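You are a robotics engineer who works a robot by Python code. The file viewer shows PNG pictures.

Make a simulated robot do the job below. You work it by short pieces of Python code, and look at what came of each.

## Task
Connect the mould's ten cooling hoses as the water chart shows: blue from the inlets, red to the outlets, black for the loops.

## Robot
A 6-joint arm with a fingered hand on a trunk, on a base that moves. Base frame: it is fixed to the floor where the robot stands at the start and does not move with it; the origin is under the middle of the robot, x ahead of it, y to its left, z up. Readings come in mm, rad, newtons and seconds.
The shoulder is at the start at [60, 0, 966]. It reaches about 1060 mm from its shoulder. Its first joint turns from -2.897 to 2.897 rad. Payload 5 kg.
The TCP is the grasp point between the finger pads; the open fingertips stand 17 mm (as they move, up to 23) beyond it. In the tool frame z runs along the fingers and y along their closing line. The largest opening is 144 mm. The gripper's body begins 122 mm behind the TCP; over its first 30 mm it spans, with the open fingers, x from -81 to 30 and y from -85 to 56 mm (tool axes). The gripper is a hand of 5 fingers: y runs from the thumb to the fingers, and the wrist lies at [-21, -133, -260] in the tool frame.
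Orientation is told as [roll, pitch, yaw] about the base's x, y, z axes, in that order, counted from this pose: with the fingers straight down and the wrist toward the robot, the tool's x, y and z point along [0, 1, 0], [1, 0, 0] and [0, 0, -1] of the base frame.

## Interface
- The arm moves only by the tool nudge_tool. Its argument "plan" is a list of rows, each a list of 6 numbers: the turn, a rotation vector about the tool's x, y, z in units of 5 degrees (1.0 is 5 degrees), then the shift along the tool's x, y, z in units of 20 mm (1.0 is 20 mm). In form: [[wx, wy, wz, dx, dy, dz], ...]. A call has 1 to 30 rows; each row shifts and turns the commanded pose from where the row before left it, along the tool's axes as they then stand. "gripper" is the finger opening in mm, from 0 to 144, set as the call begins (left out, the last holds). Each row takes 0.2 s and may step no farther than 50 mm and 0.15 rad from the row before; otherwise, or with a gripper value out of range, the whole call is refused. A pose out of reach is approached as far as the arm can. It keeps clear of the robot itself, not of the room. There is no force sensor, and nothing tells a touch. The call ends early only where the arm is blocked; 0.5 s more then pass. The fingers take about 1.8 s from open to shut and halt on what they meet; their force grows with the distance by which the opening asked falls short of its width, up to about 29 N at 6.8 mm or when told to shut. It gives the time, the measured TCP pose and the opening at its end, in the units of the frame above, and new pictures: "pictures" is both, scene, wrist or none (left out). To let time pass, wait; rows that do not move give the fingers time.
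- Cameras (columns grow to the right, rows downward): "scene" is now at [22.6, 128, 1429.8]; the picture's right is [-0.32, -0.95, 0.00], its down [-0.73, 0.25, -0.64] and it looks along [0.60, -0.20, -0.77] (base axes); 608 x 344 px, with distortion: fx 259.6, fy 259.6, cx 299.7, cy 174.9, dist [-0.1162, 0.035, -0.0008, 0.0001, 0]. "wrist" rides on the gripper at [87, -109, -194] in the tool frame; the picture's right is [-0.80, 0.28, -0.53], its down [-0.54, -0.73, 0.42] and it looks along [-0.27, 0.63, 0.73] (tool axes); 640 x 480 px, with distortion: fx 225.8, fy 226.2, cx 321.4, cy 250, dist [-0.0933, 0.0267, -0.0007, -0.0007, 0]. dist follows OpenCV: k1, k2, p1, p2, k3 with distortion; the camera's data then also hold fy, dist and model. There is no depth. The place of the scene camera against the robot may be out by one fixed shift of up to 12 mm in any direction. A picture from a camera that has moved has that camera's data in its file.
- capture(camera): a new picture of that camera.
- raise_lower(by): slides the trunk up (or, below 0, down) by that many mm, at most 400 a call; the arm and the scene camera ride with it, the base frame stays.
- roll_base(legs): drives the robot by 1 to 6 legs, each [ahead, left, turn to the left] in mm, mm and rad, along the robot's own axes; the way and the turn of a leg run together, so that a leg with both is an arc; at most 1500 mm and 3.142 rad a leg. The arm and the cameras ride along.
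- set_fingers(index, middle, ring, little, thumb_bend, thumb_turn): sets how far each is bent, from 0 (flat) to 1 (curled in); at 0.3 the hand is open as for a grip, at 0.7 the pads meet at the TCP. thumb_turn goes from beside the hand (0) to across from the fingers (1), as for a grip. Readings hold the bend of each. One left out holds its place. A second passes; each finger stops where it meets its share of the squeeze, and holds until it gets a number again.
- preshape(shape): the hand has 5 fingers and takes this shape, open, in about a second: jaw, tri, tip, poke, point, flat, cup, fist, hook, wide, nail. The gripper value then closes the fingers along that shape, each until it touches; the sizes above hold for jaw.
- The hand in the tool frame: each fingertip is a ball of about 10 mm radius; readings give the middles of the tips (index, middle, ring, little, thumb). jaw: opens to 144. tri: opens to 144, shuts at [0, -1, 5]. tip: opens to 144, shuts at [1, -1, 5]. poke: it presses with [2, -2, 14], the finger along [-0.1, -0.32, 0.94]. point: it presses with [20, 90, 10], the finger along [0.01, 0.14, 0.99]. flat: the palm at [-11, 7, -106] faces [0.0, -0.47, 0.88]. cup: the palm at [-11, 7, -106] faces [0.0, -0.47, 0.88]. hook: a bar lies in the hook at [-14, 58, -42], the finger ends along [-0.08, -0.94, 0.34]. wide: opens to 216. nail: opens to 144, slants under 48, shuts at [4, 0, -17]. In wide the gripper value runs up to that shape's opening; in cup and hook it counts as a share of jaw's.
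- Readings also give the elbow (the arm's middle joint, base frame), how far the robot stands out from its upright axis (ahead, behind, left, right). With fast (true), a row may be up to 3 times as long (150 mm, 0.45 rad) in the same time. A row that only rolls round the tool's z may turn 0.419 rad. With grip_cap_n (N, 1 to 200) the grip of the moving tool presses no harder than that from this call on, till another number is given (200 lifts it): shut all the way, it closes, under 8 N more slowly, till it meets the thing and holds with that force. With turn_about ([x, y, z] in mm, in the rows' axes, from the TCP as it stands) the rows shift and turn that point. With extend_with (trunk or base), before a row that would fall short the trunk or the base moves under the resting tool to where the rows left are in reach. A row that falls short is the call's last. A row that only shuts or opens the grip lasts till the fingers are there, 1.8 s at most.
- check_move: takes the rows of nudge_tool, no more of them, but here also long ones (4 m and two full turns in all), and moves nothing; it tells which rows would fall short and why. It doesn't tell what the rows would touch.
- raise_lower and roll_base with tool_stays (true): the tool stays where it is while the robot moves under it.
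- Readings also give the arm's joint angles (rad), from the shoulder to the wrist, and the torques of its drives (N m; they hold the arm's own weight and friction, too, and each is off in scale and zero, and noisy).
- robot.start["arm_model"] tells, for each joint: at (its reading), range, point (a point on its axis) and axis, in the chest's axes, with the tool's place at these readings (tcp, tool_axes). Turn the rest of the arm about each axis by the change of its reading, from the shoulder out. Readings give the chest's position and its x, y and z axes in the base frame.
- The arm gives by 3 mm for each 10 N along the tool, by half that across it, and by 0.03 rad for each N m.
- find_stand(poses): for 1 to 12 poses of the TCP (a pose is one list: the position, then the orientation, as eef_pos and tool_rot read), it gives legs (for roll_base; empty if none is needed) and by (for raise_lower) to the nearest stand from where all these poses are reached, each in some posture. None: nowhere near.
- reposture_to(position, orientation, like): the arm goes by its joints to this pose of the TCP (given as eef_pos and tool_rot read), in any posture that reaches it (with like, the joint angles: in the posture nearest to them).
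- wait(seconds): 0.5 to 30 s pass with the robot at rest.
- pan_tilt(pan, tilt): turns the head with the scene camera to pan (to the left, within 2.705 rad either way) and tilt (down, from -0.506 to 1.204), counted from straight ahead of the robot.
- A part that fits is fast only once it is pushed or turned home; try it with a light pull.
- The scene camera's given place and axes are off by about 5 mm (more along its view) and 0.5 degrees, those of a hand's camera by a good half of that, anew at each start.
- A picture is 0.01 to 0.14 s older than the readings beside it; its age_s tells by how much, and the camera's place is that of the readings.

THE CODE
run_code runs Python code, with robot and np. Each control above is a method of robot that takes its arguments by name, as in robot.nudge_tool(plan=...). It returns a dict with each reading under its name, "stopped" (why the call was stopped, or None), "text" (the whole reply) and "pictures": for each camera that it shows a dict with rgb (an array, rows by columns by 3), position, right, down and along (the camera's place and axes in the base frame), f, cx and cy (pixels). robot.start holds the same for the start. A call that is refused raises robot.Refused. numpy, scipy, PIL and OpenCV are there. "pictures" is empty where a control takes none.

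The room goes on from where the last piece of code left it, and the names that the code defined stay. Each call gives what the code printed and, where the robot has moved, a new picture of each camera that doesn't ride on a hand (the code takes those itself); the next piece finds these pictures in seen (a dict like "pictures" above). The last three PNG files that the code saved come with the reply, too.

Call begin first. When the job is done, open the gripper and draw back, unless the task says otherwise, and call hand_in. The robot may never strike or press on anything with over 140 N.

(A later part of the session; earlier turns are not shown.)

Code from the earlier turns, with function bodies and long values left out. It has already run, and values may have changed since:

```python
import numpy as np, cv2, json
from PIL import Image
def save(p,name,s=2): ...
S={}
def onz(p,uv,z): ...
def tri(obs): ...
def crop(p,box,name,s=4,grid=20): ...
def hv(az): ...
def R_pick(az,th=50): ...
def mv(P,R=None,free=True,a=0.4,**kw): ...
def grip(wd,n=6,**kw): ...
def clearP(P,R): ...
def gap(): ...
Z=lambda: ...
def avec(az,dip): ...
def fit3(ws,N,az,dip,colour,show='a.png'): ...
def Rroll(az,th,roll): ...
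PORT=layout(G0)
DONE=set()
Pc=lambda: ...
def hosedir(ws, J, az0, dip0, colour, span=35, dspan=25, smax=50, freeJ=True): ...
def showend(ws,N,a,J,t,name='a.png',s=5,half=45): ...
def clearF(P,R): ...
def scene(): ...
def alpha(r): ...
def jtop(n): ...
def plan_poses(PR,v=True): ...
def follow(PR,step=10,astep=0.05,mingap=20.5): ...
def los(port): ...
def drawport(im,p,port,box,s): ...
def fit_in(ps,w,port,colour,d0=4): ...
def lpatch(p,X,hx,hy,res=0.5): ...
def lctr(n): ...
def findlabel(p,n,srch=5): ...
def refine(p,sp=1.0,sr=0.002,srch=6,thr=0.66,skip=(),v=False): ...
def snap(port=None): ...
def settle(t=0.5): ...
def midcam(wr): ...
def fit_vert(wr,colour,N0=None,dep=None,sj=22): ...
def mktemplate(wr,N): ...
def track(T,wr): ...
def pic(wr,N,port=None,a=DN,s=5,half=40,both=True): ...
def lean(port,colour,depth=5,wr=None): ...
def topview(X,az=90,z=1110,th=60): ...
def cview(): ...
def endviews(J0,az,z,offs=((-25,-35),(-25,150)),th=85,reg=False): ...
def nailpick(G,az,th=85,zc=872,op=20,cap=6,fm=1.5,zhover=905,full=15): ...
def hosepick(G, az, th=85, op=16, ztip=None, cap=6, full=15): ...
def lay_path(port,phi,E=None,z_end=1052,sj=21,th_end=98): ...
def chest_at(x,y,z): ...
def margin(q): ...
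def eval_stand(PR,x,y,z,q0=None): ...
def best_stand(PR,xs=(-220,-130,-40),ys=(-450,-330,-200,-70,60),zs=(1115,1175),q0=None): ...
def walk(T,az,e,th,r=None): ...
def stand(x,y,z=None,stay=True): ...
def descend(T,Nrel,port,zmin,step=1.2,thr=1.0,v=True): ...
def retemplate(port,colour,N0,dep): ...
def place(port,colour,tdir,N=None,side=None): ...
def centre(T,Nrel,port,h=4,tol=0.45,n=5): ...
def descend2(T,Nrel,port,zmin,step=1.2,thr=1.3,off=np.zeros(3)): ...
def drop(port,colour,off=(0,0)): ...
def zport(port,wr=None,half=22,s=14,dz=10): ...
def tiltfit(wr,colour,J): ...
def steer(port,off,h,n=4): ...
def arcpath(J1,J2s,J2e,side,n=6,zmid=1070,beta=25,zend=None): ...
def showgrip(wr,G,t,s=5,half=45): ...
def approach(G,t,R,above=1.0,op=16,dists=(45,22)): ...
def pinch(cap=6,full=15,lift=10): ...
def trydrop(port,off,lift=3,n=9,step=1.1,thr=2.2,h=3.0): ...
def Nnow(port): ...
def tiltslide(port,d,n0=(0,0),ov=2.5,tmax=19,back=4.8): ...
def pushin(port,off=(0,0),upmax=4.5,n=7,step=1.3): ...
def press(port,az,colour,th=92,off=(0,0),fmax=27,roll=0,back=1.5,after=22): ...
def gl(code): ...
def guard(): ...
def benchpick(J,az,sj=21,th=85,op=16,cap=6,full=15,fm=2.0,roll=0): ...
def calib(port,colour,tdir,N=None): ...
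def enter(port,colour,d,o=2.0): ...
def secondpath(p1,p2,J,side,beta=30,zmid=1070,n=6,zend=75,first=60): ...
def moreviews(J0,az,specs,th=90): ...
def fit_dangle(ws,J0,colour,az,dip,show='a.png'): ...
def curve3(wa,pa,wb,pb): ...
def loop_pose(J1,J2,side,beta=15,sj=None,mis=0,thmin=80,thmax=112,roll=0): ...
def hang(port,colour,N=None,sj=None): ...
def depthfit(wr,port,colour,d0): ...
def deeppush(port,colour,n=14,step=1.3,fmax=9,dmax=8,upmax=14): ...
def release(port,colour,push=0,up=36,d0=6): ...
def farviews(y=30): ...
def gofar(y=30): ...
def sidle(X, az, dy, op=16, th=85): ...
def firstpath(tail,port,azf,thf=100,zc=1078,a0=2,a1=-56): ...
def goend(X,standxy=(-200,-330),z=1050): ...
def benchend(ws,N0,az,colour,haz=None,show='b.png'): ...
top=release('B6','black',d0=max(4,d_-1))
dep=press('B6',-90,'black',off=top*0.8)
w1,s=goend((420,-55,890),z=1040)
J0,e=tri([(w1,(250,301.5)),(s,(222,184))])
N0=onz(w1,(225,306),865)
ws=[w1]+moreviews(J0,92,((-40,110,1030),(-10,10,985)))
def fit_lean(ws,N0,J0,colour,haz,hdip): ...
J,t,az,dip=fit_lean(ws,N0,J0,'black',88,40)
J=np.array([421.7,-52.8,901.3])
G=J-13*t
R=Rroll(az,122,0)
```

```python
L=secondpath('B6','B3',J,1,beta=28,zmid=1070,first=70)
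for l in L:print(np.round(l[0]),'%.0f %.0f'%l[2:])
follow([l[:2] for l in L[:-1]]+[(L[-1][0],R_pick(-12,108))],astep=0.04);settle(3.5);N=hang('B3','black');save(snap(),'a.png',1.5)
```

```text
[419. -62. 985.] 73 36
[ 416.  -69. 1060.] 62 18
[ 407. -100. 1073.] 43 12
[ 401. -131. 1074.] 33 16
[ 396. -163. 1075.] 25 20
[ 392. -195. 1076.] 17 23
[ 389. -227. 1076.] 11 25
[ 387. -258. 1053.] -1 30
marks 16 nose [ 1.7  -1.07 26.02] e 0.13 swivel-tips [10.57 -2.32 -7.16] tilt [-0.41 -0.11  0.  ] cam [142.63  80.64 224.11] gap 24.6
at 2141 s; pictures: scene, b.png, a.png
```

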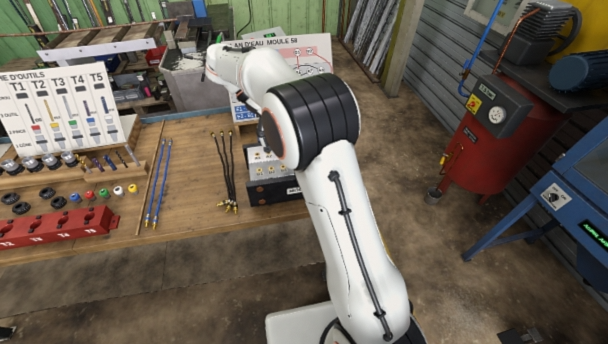

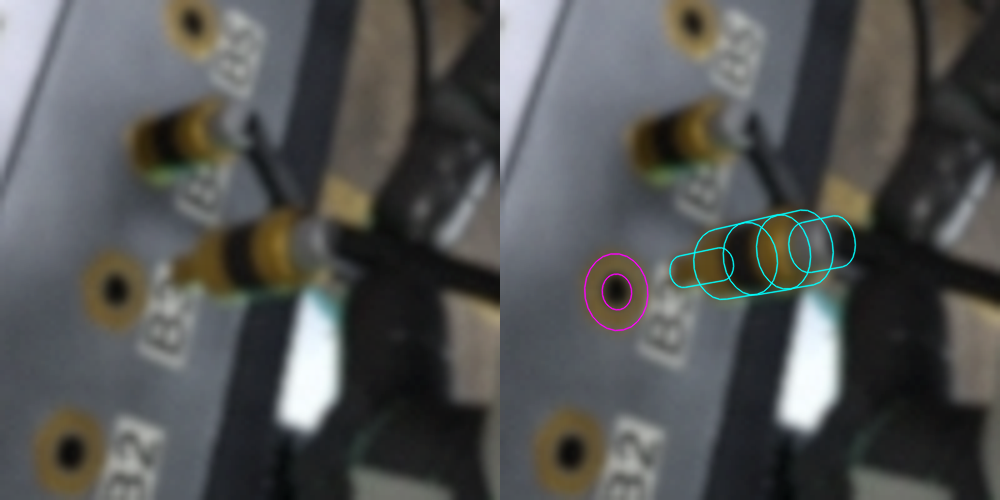

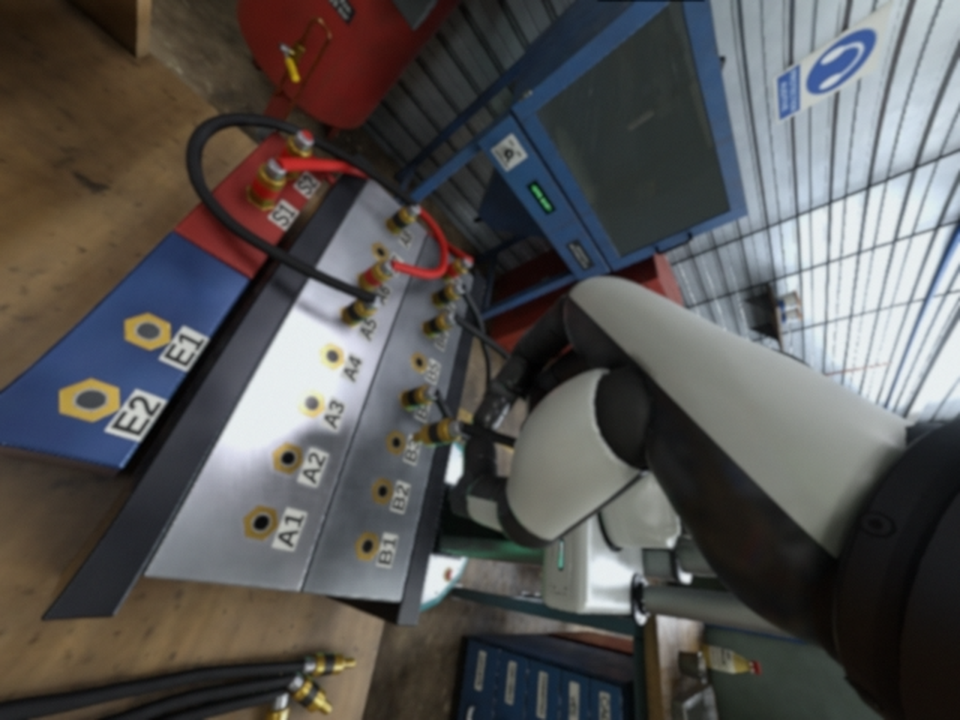

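```python
calib('B3','black',(2,12),N);dep=enter('B3','black',(-0.87,-0.49))
if dep>2.0:
    Image.open('a.png').save('c.png');d_=deeppush('B3','black',n=14,fmax=9,dmax=8.5,upmax=13)
```

```text
marks 17 at [ 1.42 12.8   7.7 ] e 0.12 swivel-tips [10.24 -2.2  -7.65] gap 24.6
   7.7:-0.2/-0.6 5.4:-0.0/-0.4 4.2:0.2/0.2 3.1:0.2/0.0 1.7:-0.1/-1.2 0.6:-0.2/-0.1 -0.5:-0.0/0.1 -1.5:0.1/-0.3 -2.7:-0.3/-0.4 -3.8:0.1/-0.6 -4.6:0.5/-0.3 -5.1:1.2/-0.5
touch at -3.8
steer [ 3.67 13.67  4.15] 0
steer [-1.37 -0.43  3.37] 3
   2.0:0.1/0.7 0.7:-0.3/1.3 -0.4:-0.2/1.1 -1.5:-0.4/0.8 -2.5:-0.4/0.7 -4.0:0.3/0.6 -3.8:0.3/0.6 -4.8:0.9/0.7 -5.6:1.1/0.9 -6.0:1.5/1.1 -7.0:2.1/1.0
B3 first depth 5.1 xy [ 0.17 -1.29]
N [-0.18 -0.65 -7.98] depth 6.1 ac -0.3 e 0.17 tips [-13.74   0.5   44.13] F [-0.3 -0.5  0.8] gap 24.6
N [-0.68 -0.47 -9.9 ] depth 8.0 ac 0.6 e 0.17 tips [-13.99   1.04  41.81] F [ 0.8  0.5 -0.6] gap 25.0
N [ -0.16  -0.44 -10.78] depth 8.9 ac 0.3 e 0.18 tips [-13.48   1.37  41.35] F [0.3 0.2 0.8] gap 25.7
at 2177 s; pictures: scene, b.png, c.png, a.png
```

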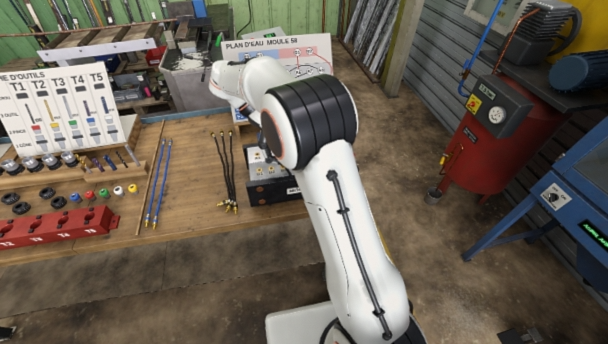

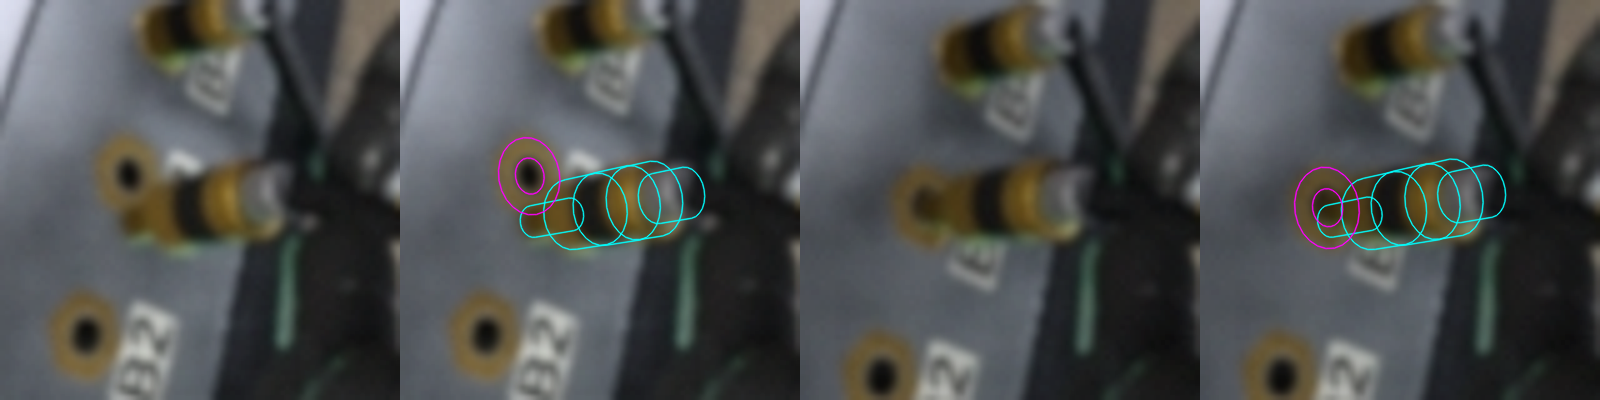

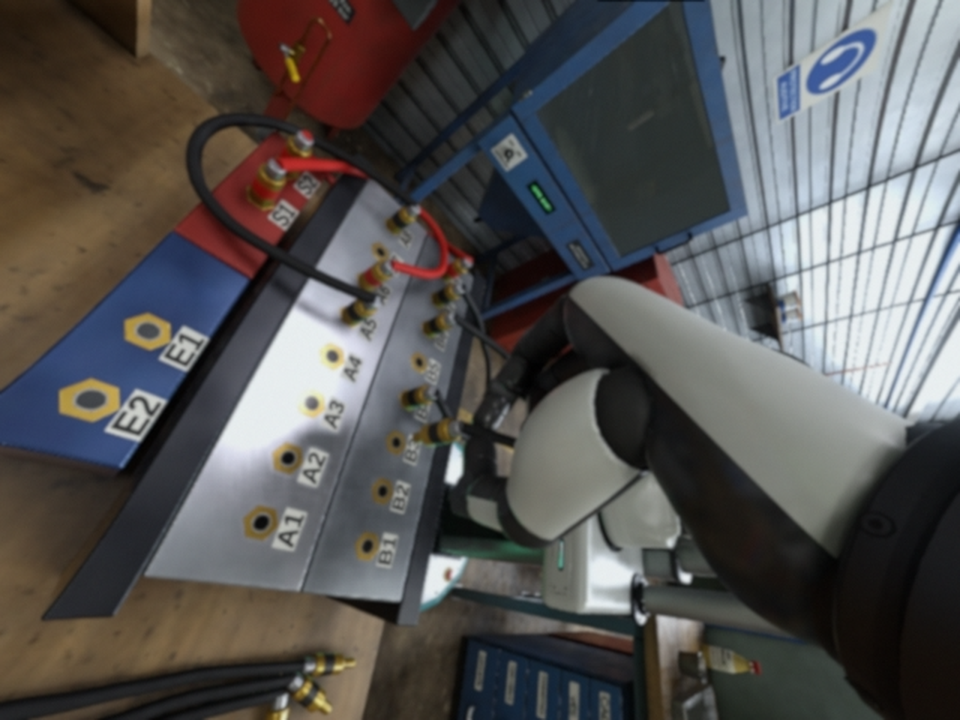

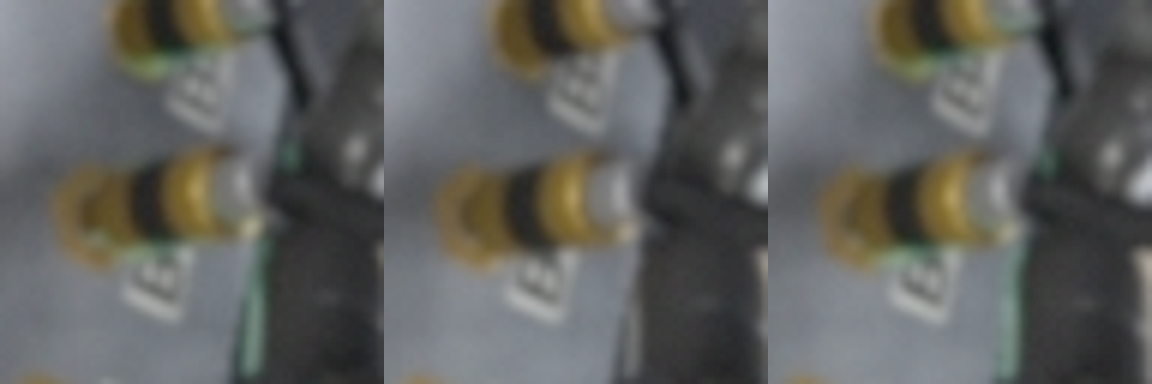

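```python
top=release('B3','black',push=1.5,d0=8);Image.open('a.png').save('b.png');assert np.linalg.norm(top)<6
dep=press('B3',-28,'black',off=top*0.8)
```

```text
depth/ac/e [9.18 0.52 0.17]
lean: top at [ 0.5   0.75 39.99] e 0.18
B3 press 58.8/-0 55.9/1 54.0/1 52.5/2 50.9/5 51.7/8 49.4/9 48.5/12 47.7/15 47.7/17 44.0/13 43.7/18 43.7/22 44.3/24 44.0/29 F [-2.12 -1.75 28.74] xy [ 1.13 -4.29] gap 15.7
B3 depth 13.6 e 0.13
at 2207 s; pictures: scene, b.png, a.png
```

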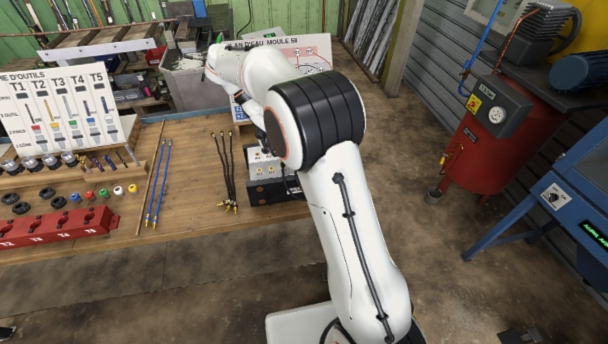

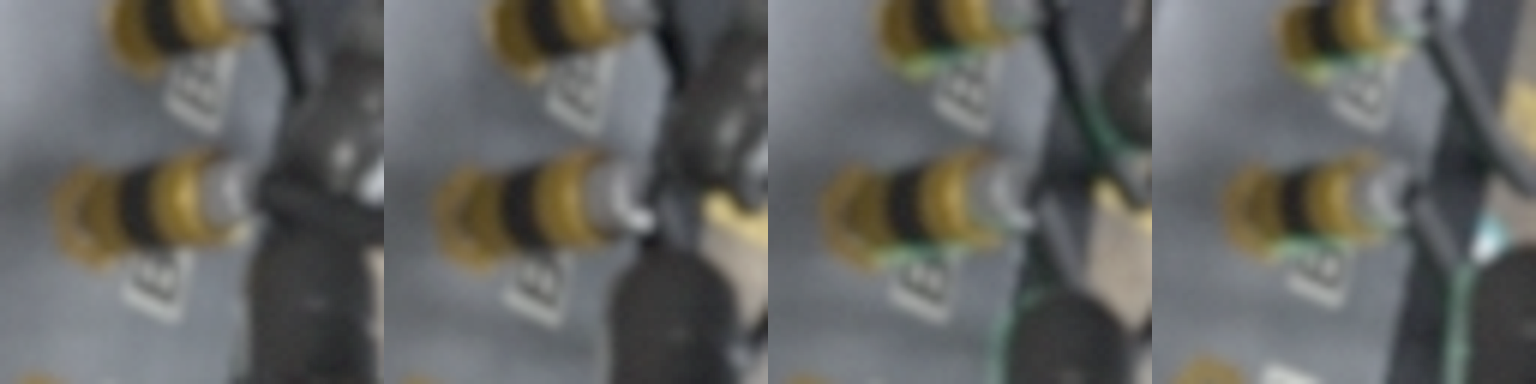

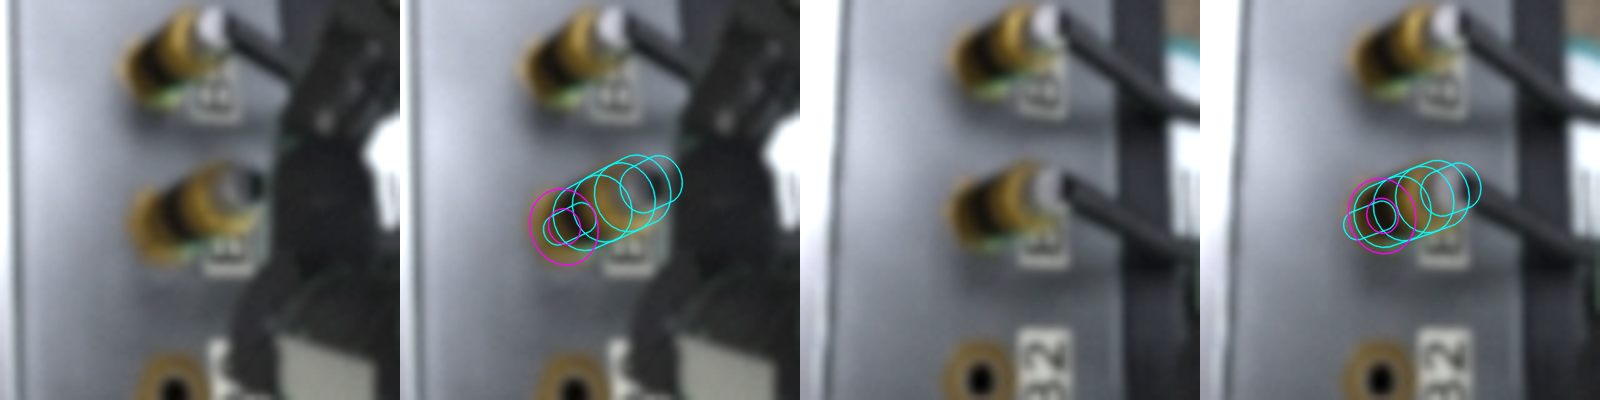

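```python
DONE.add('B3');mv(Pc()+[20,0,70]);ws=gofar(-10);s=scene();crop(s,(260,130,420,270),'b.png',6,10)
```

```text
stand [-120.2, -169.0, -0.003] [-119.9, -169.0, 1111.7] [-0.08  0.09  1.77 -0.97  1.18  1.11]
stand [-43.0, -28.9, -0.003] [-40.6, -29.4, 1112.2] [-0.25  0.24  1.69 -1.12  1.5   1.47]
at 2226 s; pictures: scene, a.png, b.png
```

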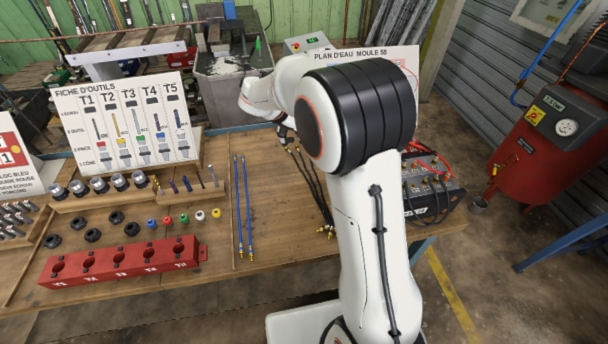

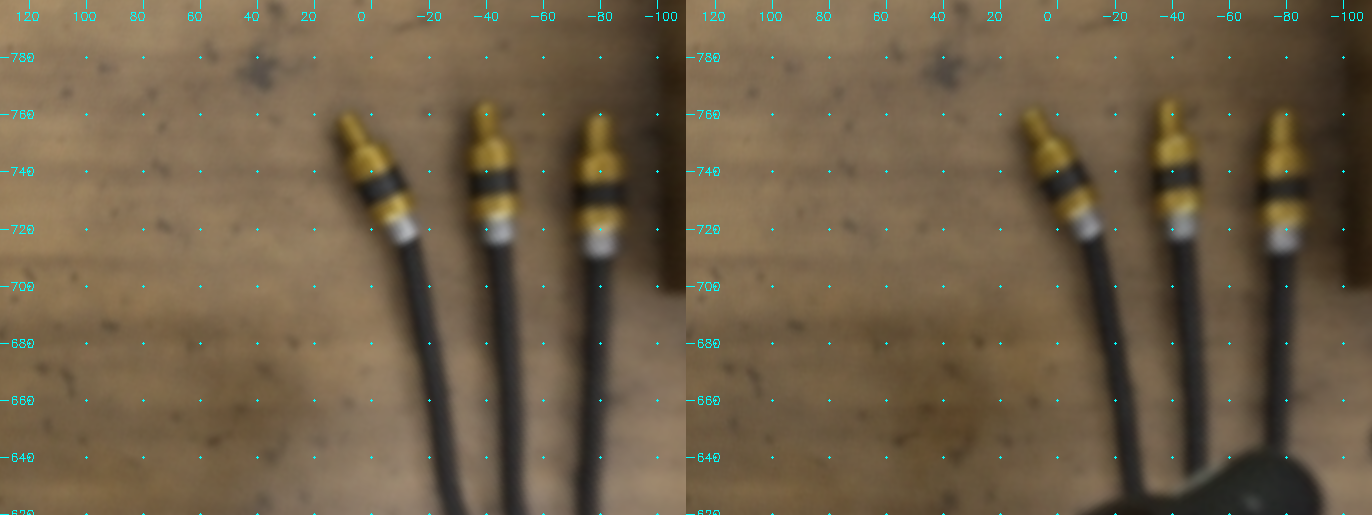

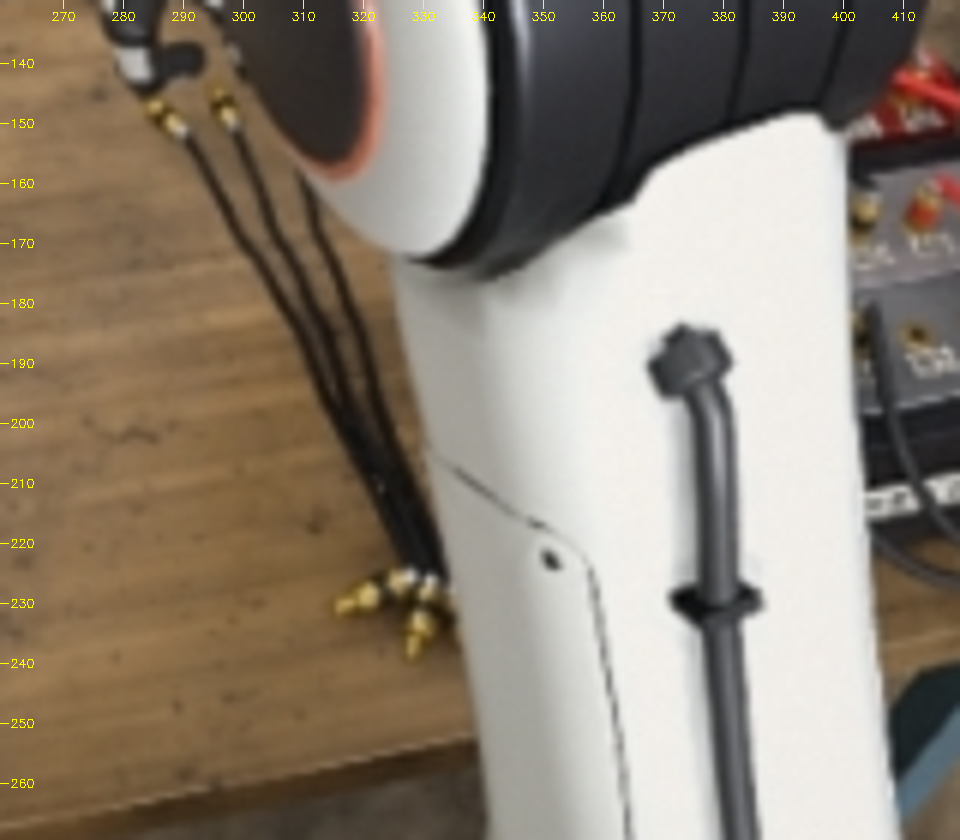

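```python
J,t,az=benchend(ws,(760,9),26,'black',haz=11);S['sj']=17
tail=onz(s,(328.5,225),869.5);print(tail)
def steeppath(tail,port,a0,azf,zc=1085,thf=102):
    r=336-S['sj']+3;Pe=PORT[port]-S['sj']*hv(azf);Pe[2]=zc
    PR=[walk(tail,a0,9,85,r=r+3),walk(tail,a0-2,24,78,r=r),walk(tail,a0-14,36,74,r=r),walk(tail,-24,41,74,r=r),walk(tail,-45,42,76,r=r),walk(tail,-64,42,82,r=r+3)]
    P0=PR[-1][0];PR+=[((P0+Pe)/2+[0,-12,0],R_pick((azf-64)/2,(82+thf)/2)),(Pe,R_pick(azf,thf))];return PR
PR=steeppath(tail,'B5',10,-92);plan_poses(PR)
Jo=J+3*np.cross([0,0,1.],hv(az));benchpick(Jo,az,sj=17,full=11,op=14,roll=-4)
```

```text
N [759.69  10.62 869.5 ] az 27.7 e 0.10 J [717.19 -11.68 869.5 ] hose az 8.4 dip 4.6 [-0.21  0.66 -0.14] sc 0.37
[375.56 -69.21 869.5 ]
[692. -13. 920.] [-0.23  0.7   1.46 -1.11  1.26  1.71] 0.000 0.10 (32.8, 'wchart', 'palmI') (np.float64(41.9), 'wstand')
[ 667.  -28. 1000.] [-0.22  0.47  1.64 -1.13  1.23  1.79] 0.000 0.08 (56.1, 'wchart', 'idx') (np.float64(65.5), 'wstand')
[ 635.  -87. 1059.] [-0.15  0.34  1.69 -1.15  1.35  1.85] 0.000 0.05 (113.5, 'wchart', 'idx') (np.float64(111.4), 'manifold')
[ 598. -168. 1081.] [-0.04  0.35  1.63 -1.19  1.59  1.89] 0.000 0.06 (126.7, 'manifold', 'curled') (np.float64(96.9), 'manifold')
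[ 545. -238. 1085.] [ 0.1   0.38  1.56 -1.2   1.82  1.91] 0.000 0.06 (130.0, 'manifold', 'thumb') (np.float64(101.1), 'plateB')
[ 481. -286. 1087.] [ 0.25  0.4   1.5  -1.19  2.06  1.84] 0.000 0.06 (132.8, 'manifold', 'thumb') (np.float64(103.0), 'mould')
[ 440. -314. 1086.] [ 0.41  0.46  1.4  -1.19  2.31  1.67] 0.000 0.07 (131.9, 'mould', 'thumb') (np.float64(102.0), 'mould')
[ 398. -317. 1085.] [ 0.55  0.48  1.38 -1.16  2.51  1.55] 0.000 0.05 (129.7, 'mould', 'thumb') (np.float64(100.9), 'mould')
21 None
876:876.6/0.1N 875:875.8/0.1N 874:875.8/1.5N 873:874.5/2.0N 872:872.6/1.9N 871:872.3/2.7N
z 872.0 gap 25.5 25.5 -> 24.2
at 2242 s; pictures: scene, b.png, a.png
```

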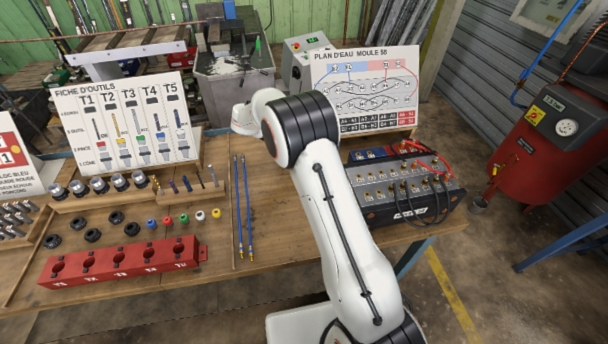

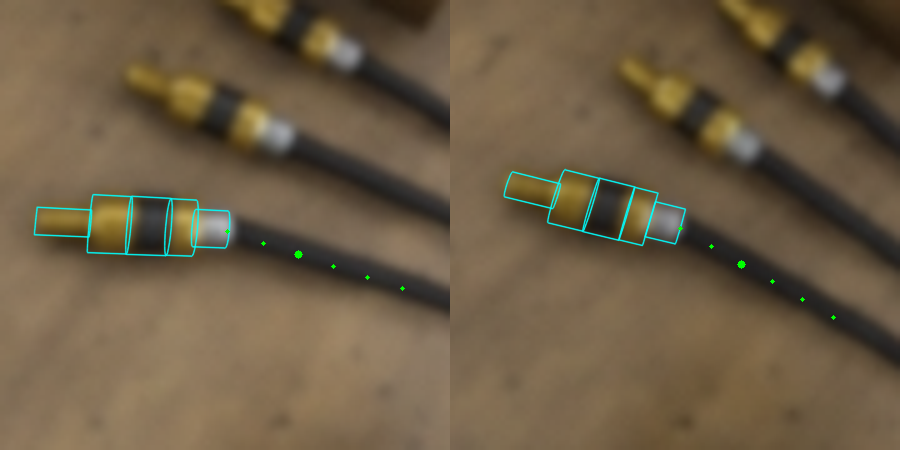

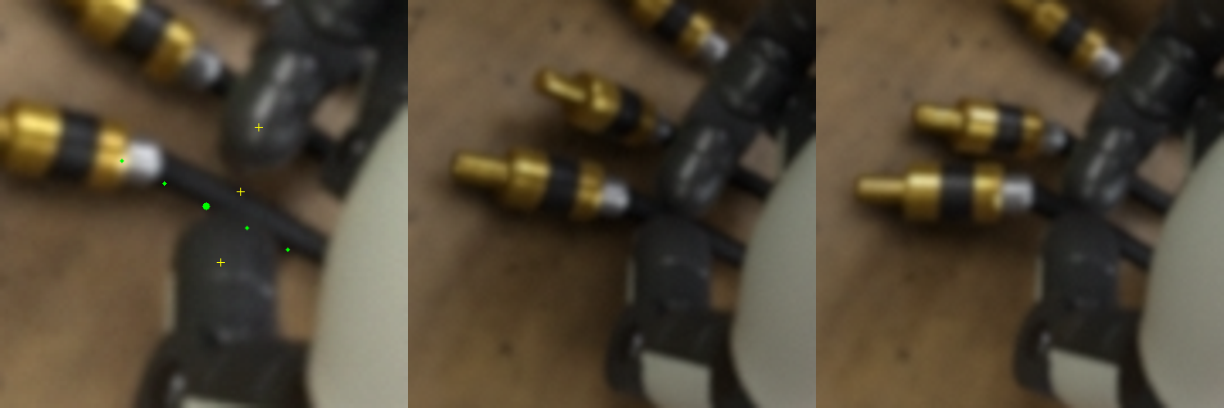

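```python
grip(0,n=3,grip_cap_n=12);follow(PR[:6],step=12,astep=0.06);print(gap());follow(PR[6:],step=10,astep=0.05);mv(Pc()+[0,0,-28],R_pick(-94,104),step=6,astep=0.03);settle(3);N=hang('B5','black');save(snap(),'c.png',1.5);s=scene();crop(s,(280,130,420,260),'a.png',6,0)
```

```text
23.00717279458734
marks 8 nose [ 0.16  0.29 32.15] e 0.16 swivel-tips [ -1.03 -15.04  -6.22] tilt [-0.51  0.43  0.  ] cam [ 101.99 -112.17  239.09] gap 22.0
at 2265 s; pictures: scene, b.png, c.png, a.png
```

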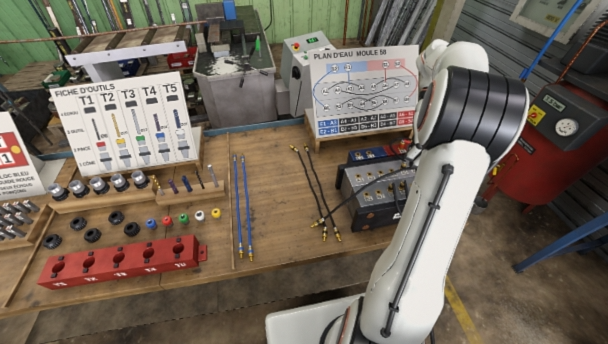

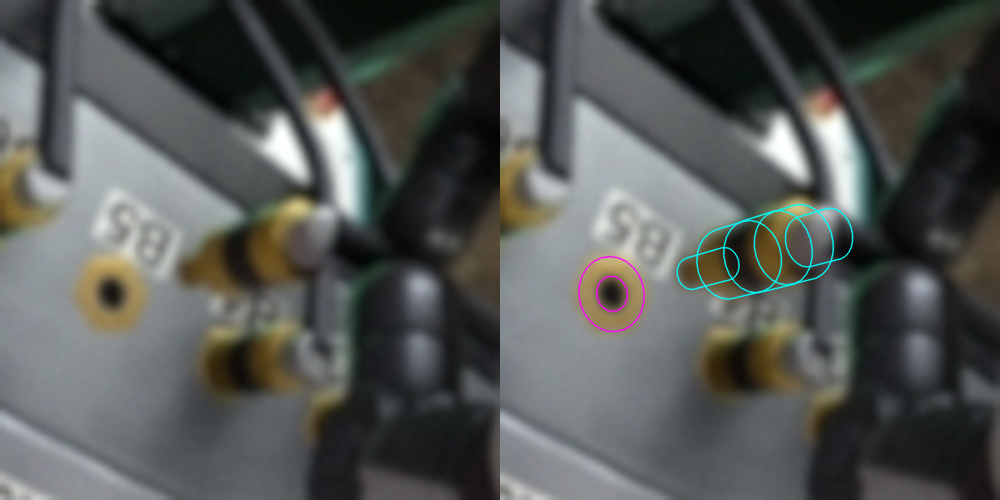

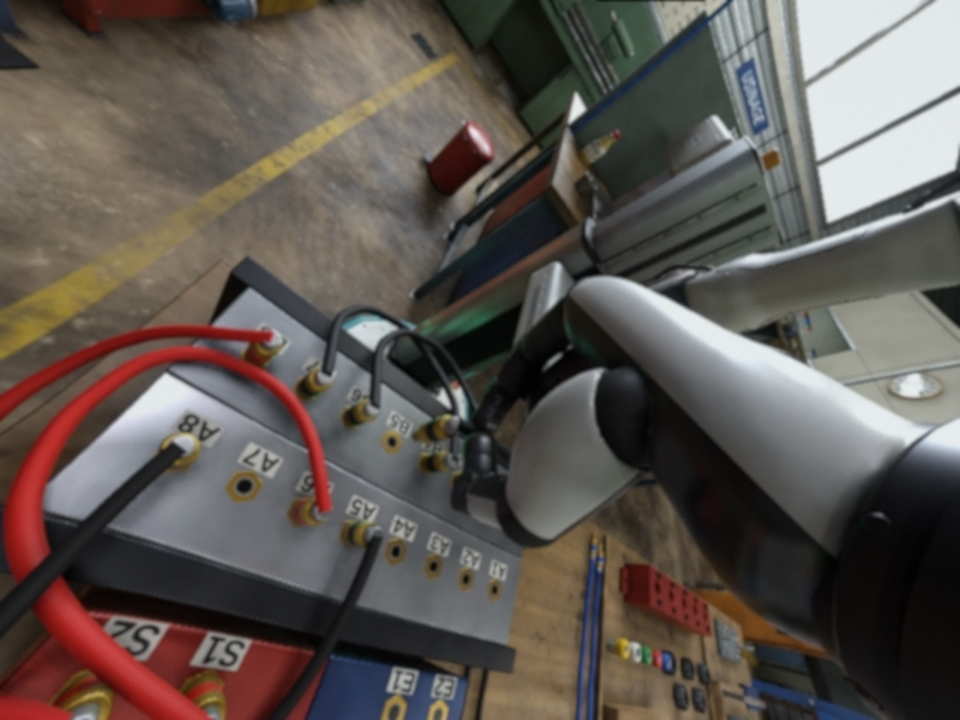

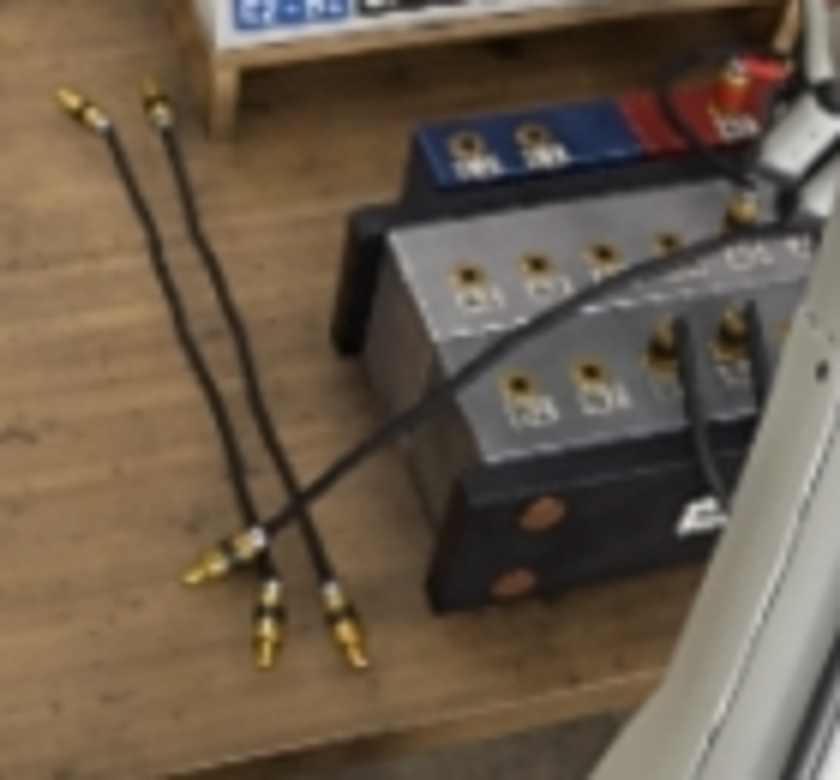

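```python
calib('B5','black',(12,-2),N);dep=enter('B5','black',(0.75,-0.66),o=1.2)
if dep>2.0:
    Image.open('a.png').save('c.png');d_=deeppush('B5','black',n=8,fmax=6,dmax=7.8,upmax=9)
```

```text
marks 8 at [12.88 -2.4   8.86] e 0.16 swivel-tips [ -1.07 -15.56  -5.34] gap 22.0
   7.7:-0.3/0.1 5.7:-0.2/0.6 4.7:-0.3/0.3 3.6:-0.5/-0.0 2.1:-0.7/-0.3 1.0:-0.2/0.2 0.4:0.4/0.1 -0.4:1.1/-0.1
touch at 1.0
steer [11.38 -1.53  4.07] 0
steer [ 1.69 -0.98  3.35] 3
   1.7:-0.3/1.6 0.7:-0.4/1.1 -0.2:-0.6/1.2 -1.3:-0.7/1.0 -2.3:-0.4/0.8 -3.1:-0.2/0.8 -4.5:0.3/0.9 -5.7:1.0/0.7 -6.7:1.6/0.6
B5 first depth 4.8 xy [ 0.3  -0.11]
N [ 0.35 -0.43 -7.13] depth 6.3 ac 0.9 e 0.18 tips [ 2.21 14.82 47.88] F [-0.5  0.2  0.4] gap 21.5
N [-0.19 -1.11 -9.2 ] depth 6.9 ac 0.9 e 0.18 tips [ 2.2  14.89 46.1 ] F [-0.3  0.   2. ] gap 21.5
N [ -0.39  -0.25 -10.  ] depth 6.5 ac 1.4 e 0.18 tips [ 2.55 15.57 45.31] F [-0.4  0.1  2.3] gap 22.5
N [ -0.29  -0.4  -11.54] depth 8.7 ac 1.4 e 0.17 tips [ 2.63 15.41 43.78] F [-0.4 -0.2  2.1] gap 22.5
at 2296 s; pictures: scene, b.png, c.png, a.png
```

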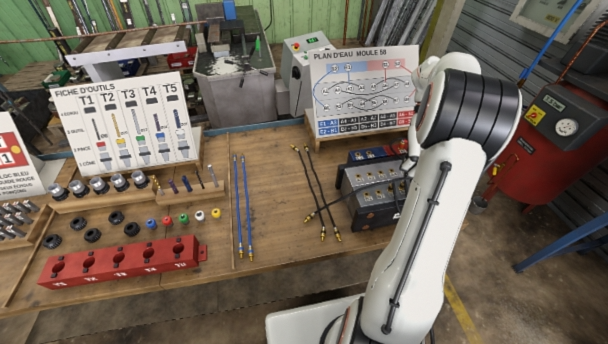

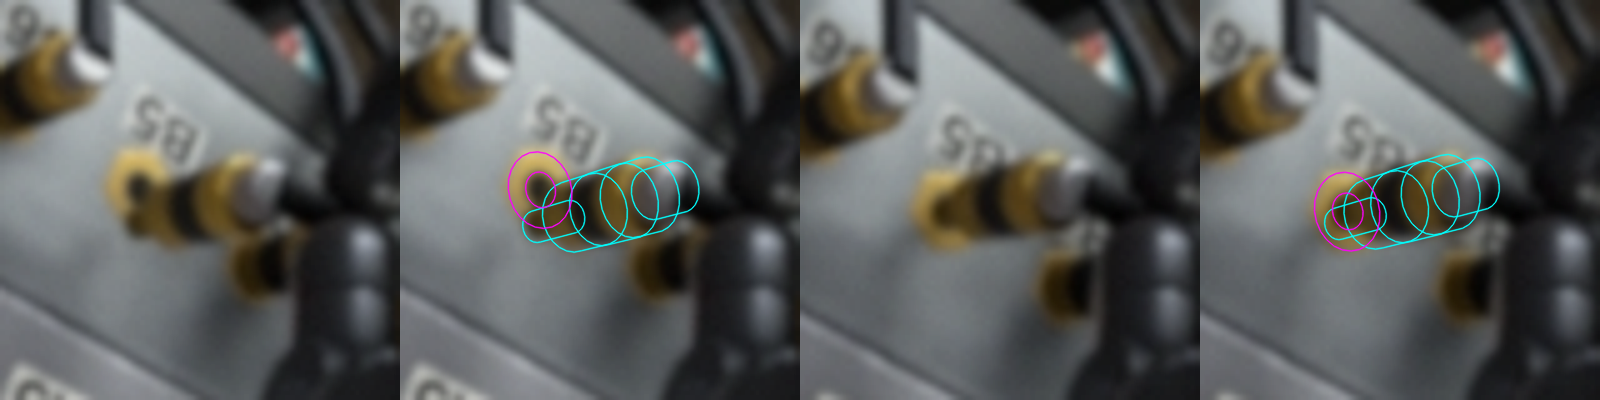

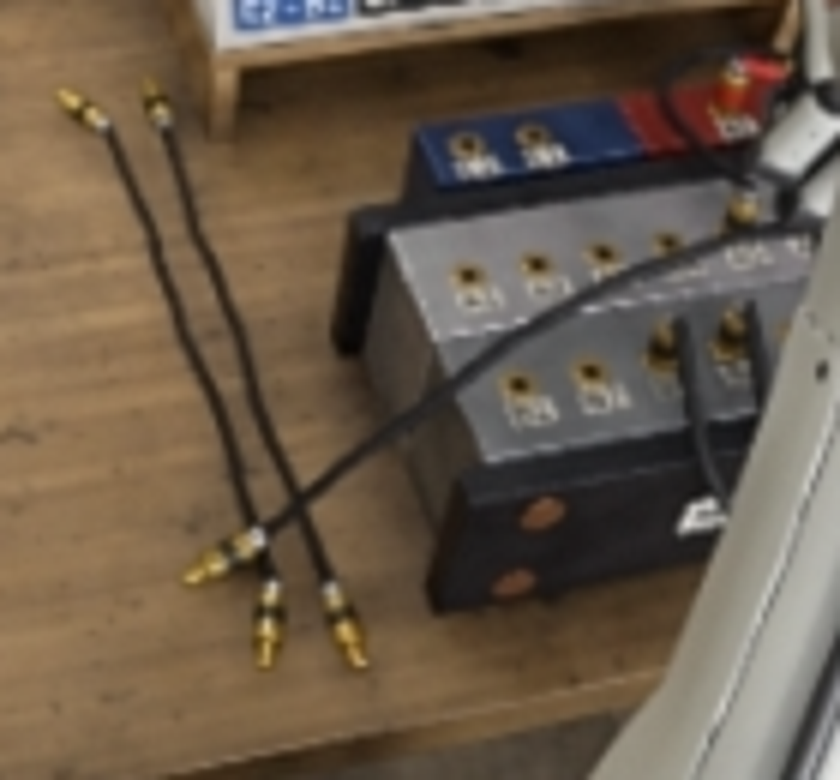

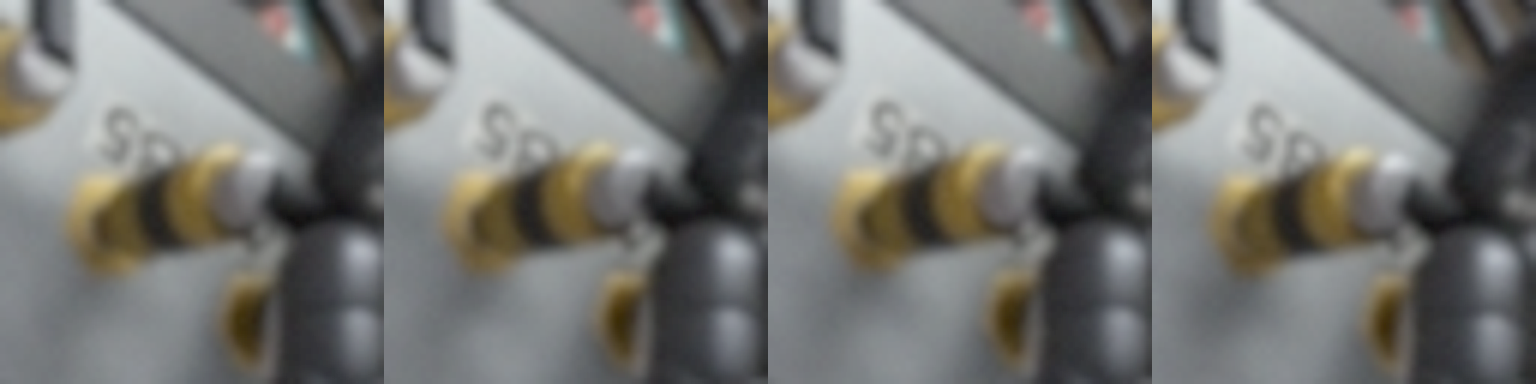

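```python
top=release('B5','black',push=1.5,d0=8);Image.open('a.png').save('c.png');assert np.linalg.norm(top)<6
dep=press('B5',-92,'black',off=top*0.8);Image.open('a.png').save('b.png');assert dep>11.5;DONE.add('B5')
mv(Pc()+[20,20,70],R_pick(-70,92));w1,s=goend((400,-25,875),z=1030)
```

```text
depth/ac/e [8.72 0.73 0.17]
lean: top at [ 0.24  0.63 39.99] e 0.18
B5 press 58.0/-1 56.2/1 54.4/0 53.0/3 52.1/5 51.6/6 50.2/8 49.9/11 50.2/15 49.7/15 45.3/14 43.2/16 43.7/19 45.0/24 44.9/26 44.6/31 F [-1.6   2.37 31.02] xy [1.2  1.61] gap 15.6
B5 depth 13.6 e 0.13
stand [-196.3, -330.6, -0.004] [-193.7, -329.3, 1112.7] [-0.28  0.45  1.31 -1.27  2.03  1.4 ]
at 2346 s; pictures: scene, c.png, b.png, a.png
```

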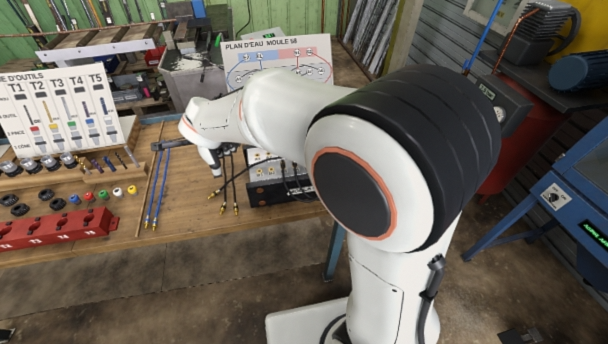

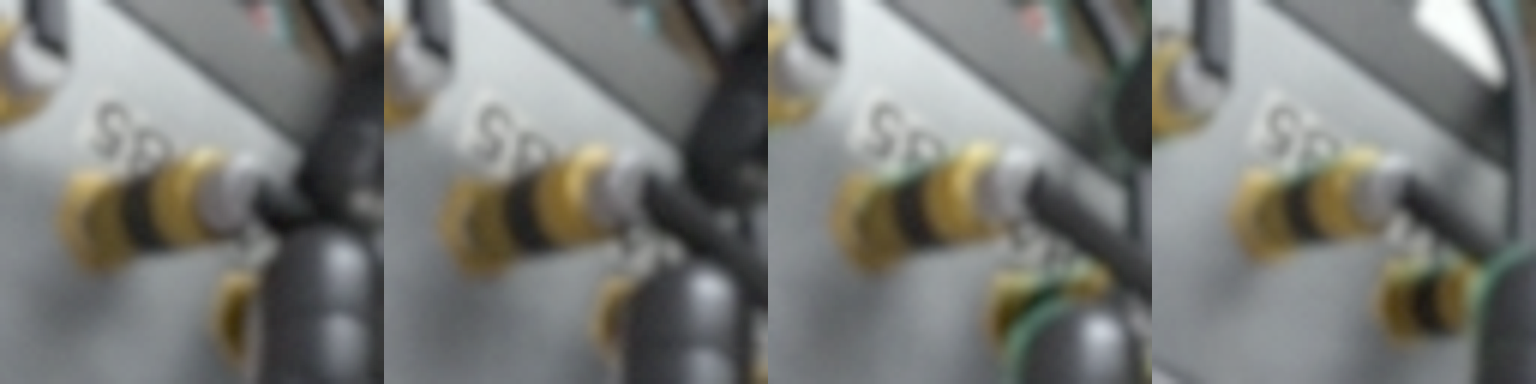

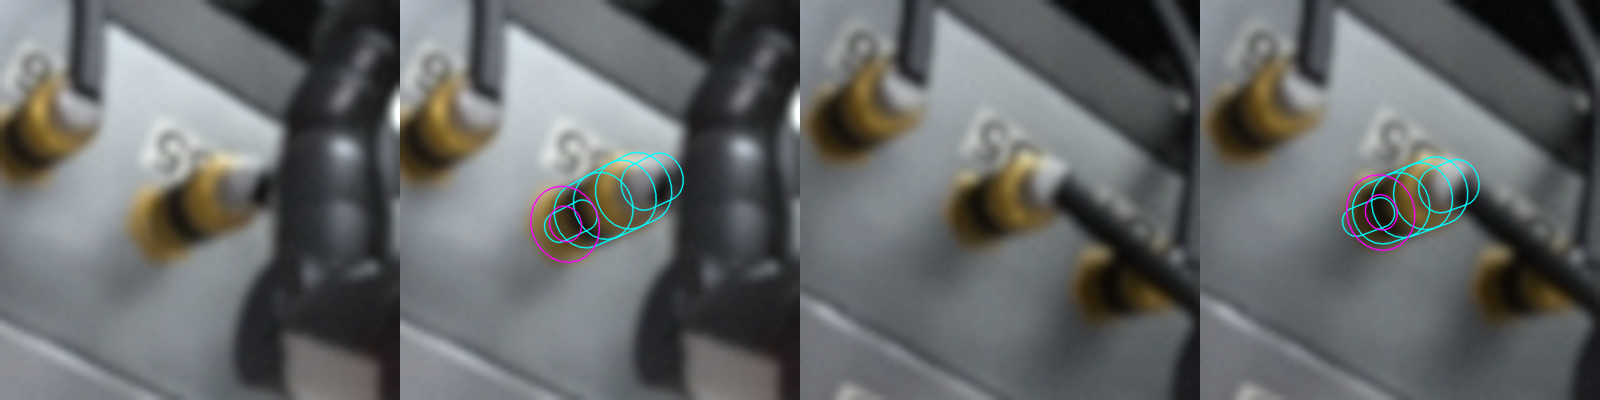

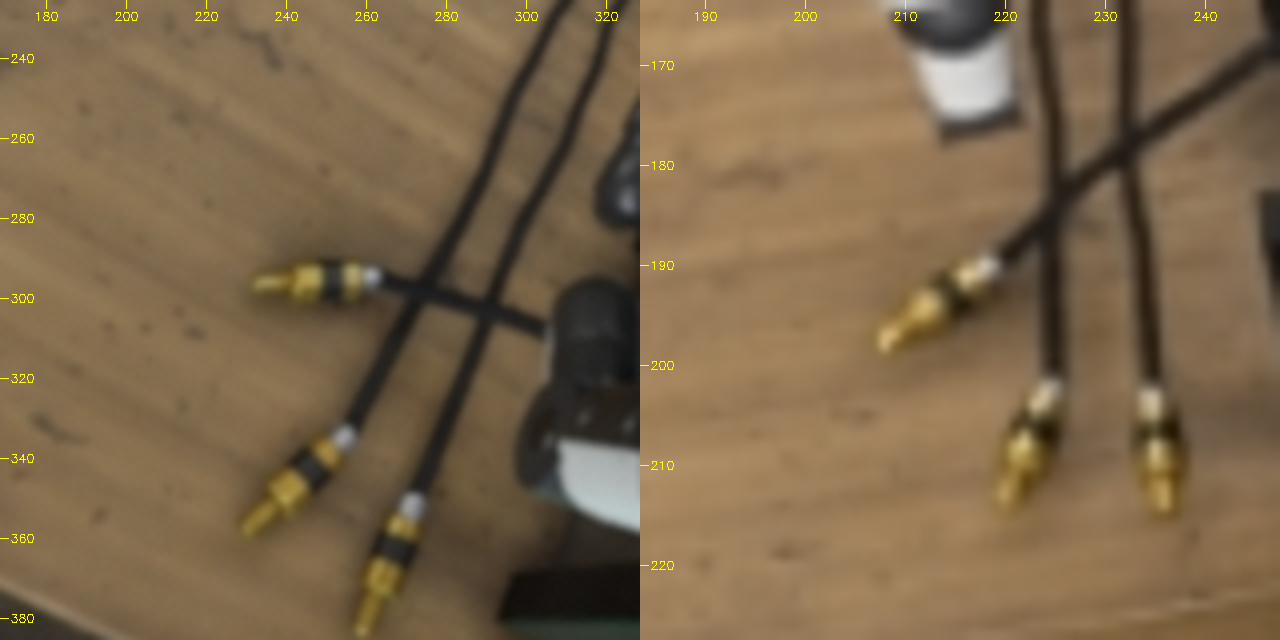

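```python
J0,e=tri([(w1,(264,294.7)),(s,(219.5,189.5))]);N0=onz(w1,(232.5,296.5),866);print(J0,e,N0,np.linalg.norm(J0-N0))
ws=[w1]+moreviews(J0,92,((-30,110,1020),(-10,10,965)))
J,t,az,dip=fit_lean(ws,N0,J0,'black',88,38)
```

```text
[429.88 -35.82 870.68] [array([ 0.2, -0. ]), array([-0.1,  0.1])] [403.36   3.91 866.  ] 47.99563582258492
marks 7
marks 4
fit N [402.99   3.97 868.05] az 123.2 dip -1.2 e 0.12
J [429.3  -36.17 867.06] hose az 80.6 dip 48.8 off [0.54 0.22 0.22] sc 0.30 at edge [ 410.71 -151.   1000.33]
at 2350 s; pictures: scene, a.png
```

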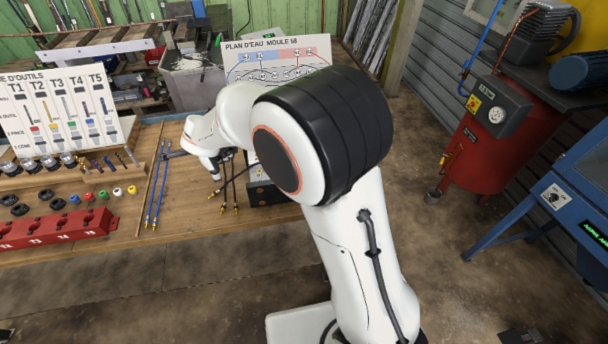

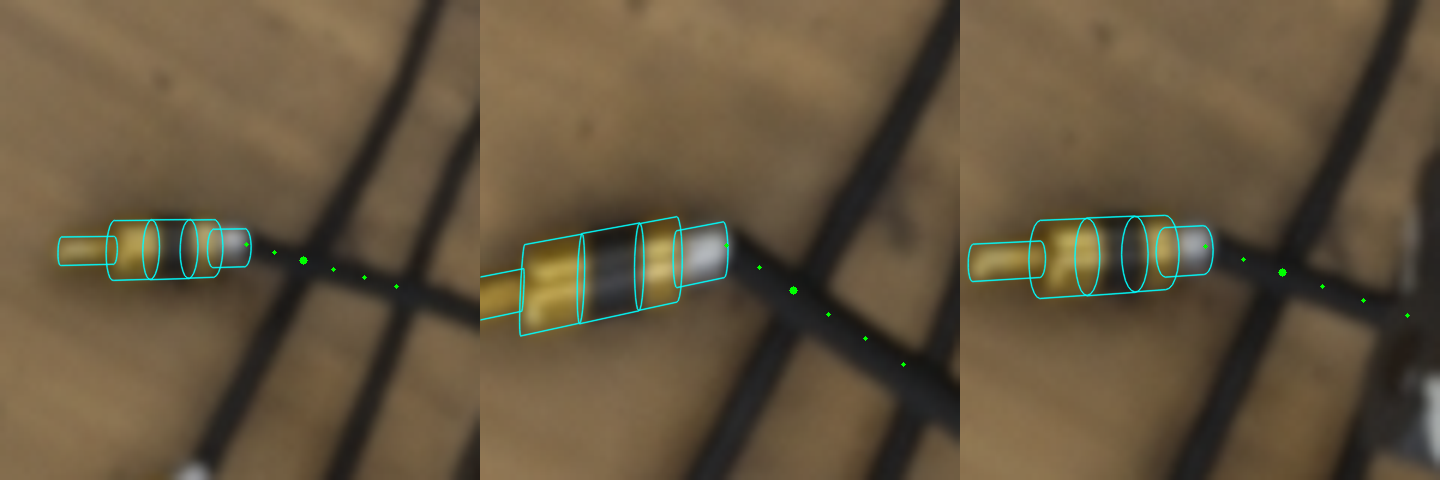

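```python
J=np.array([429.6,-36,868.3]);S['sj']=13;G=J-14.5*t;R=Rroll(az,124,0);print(G,clearP(G,R),clearF(G+2.5*R[:,2],R));assert clearP(G,R)[0][0]>8
approach(G,t,R,above=-2.0);Image.open('a.png').save('b.png');pinch(lift=14)
```

```text
[428.03 -45.43 879.2 ] ((28.0, 'bench', 'thumb'), array([-0.75,  0.79,  1.49, -1.36,  1.31,  0.93]), np.float64(0.0)) (np.float64(4.0), 'bench')
((28.0, 'bench', 'thumb'), array([-0.75,  0.79,  1.49, -1.36,  1.31,  0.93]), np.float64(0.0)) (np.float64(6.1), 'bench')
45 marks 0 err(tool) [-1.22  0.47  0.32]
22 marks 0 err(tool) [-1.07  0.13 -0.29]
-2.0 marks 0 err(tool) [1.35 0.65 0.95]
gap 25.4 -> 25.2
at 2361 s; pictures: scene, b.png, a.png
```

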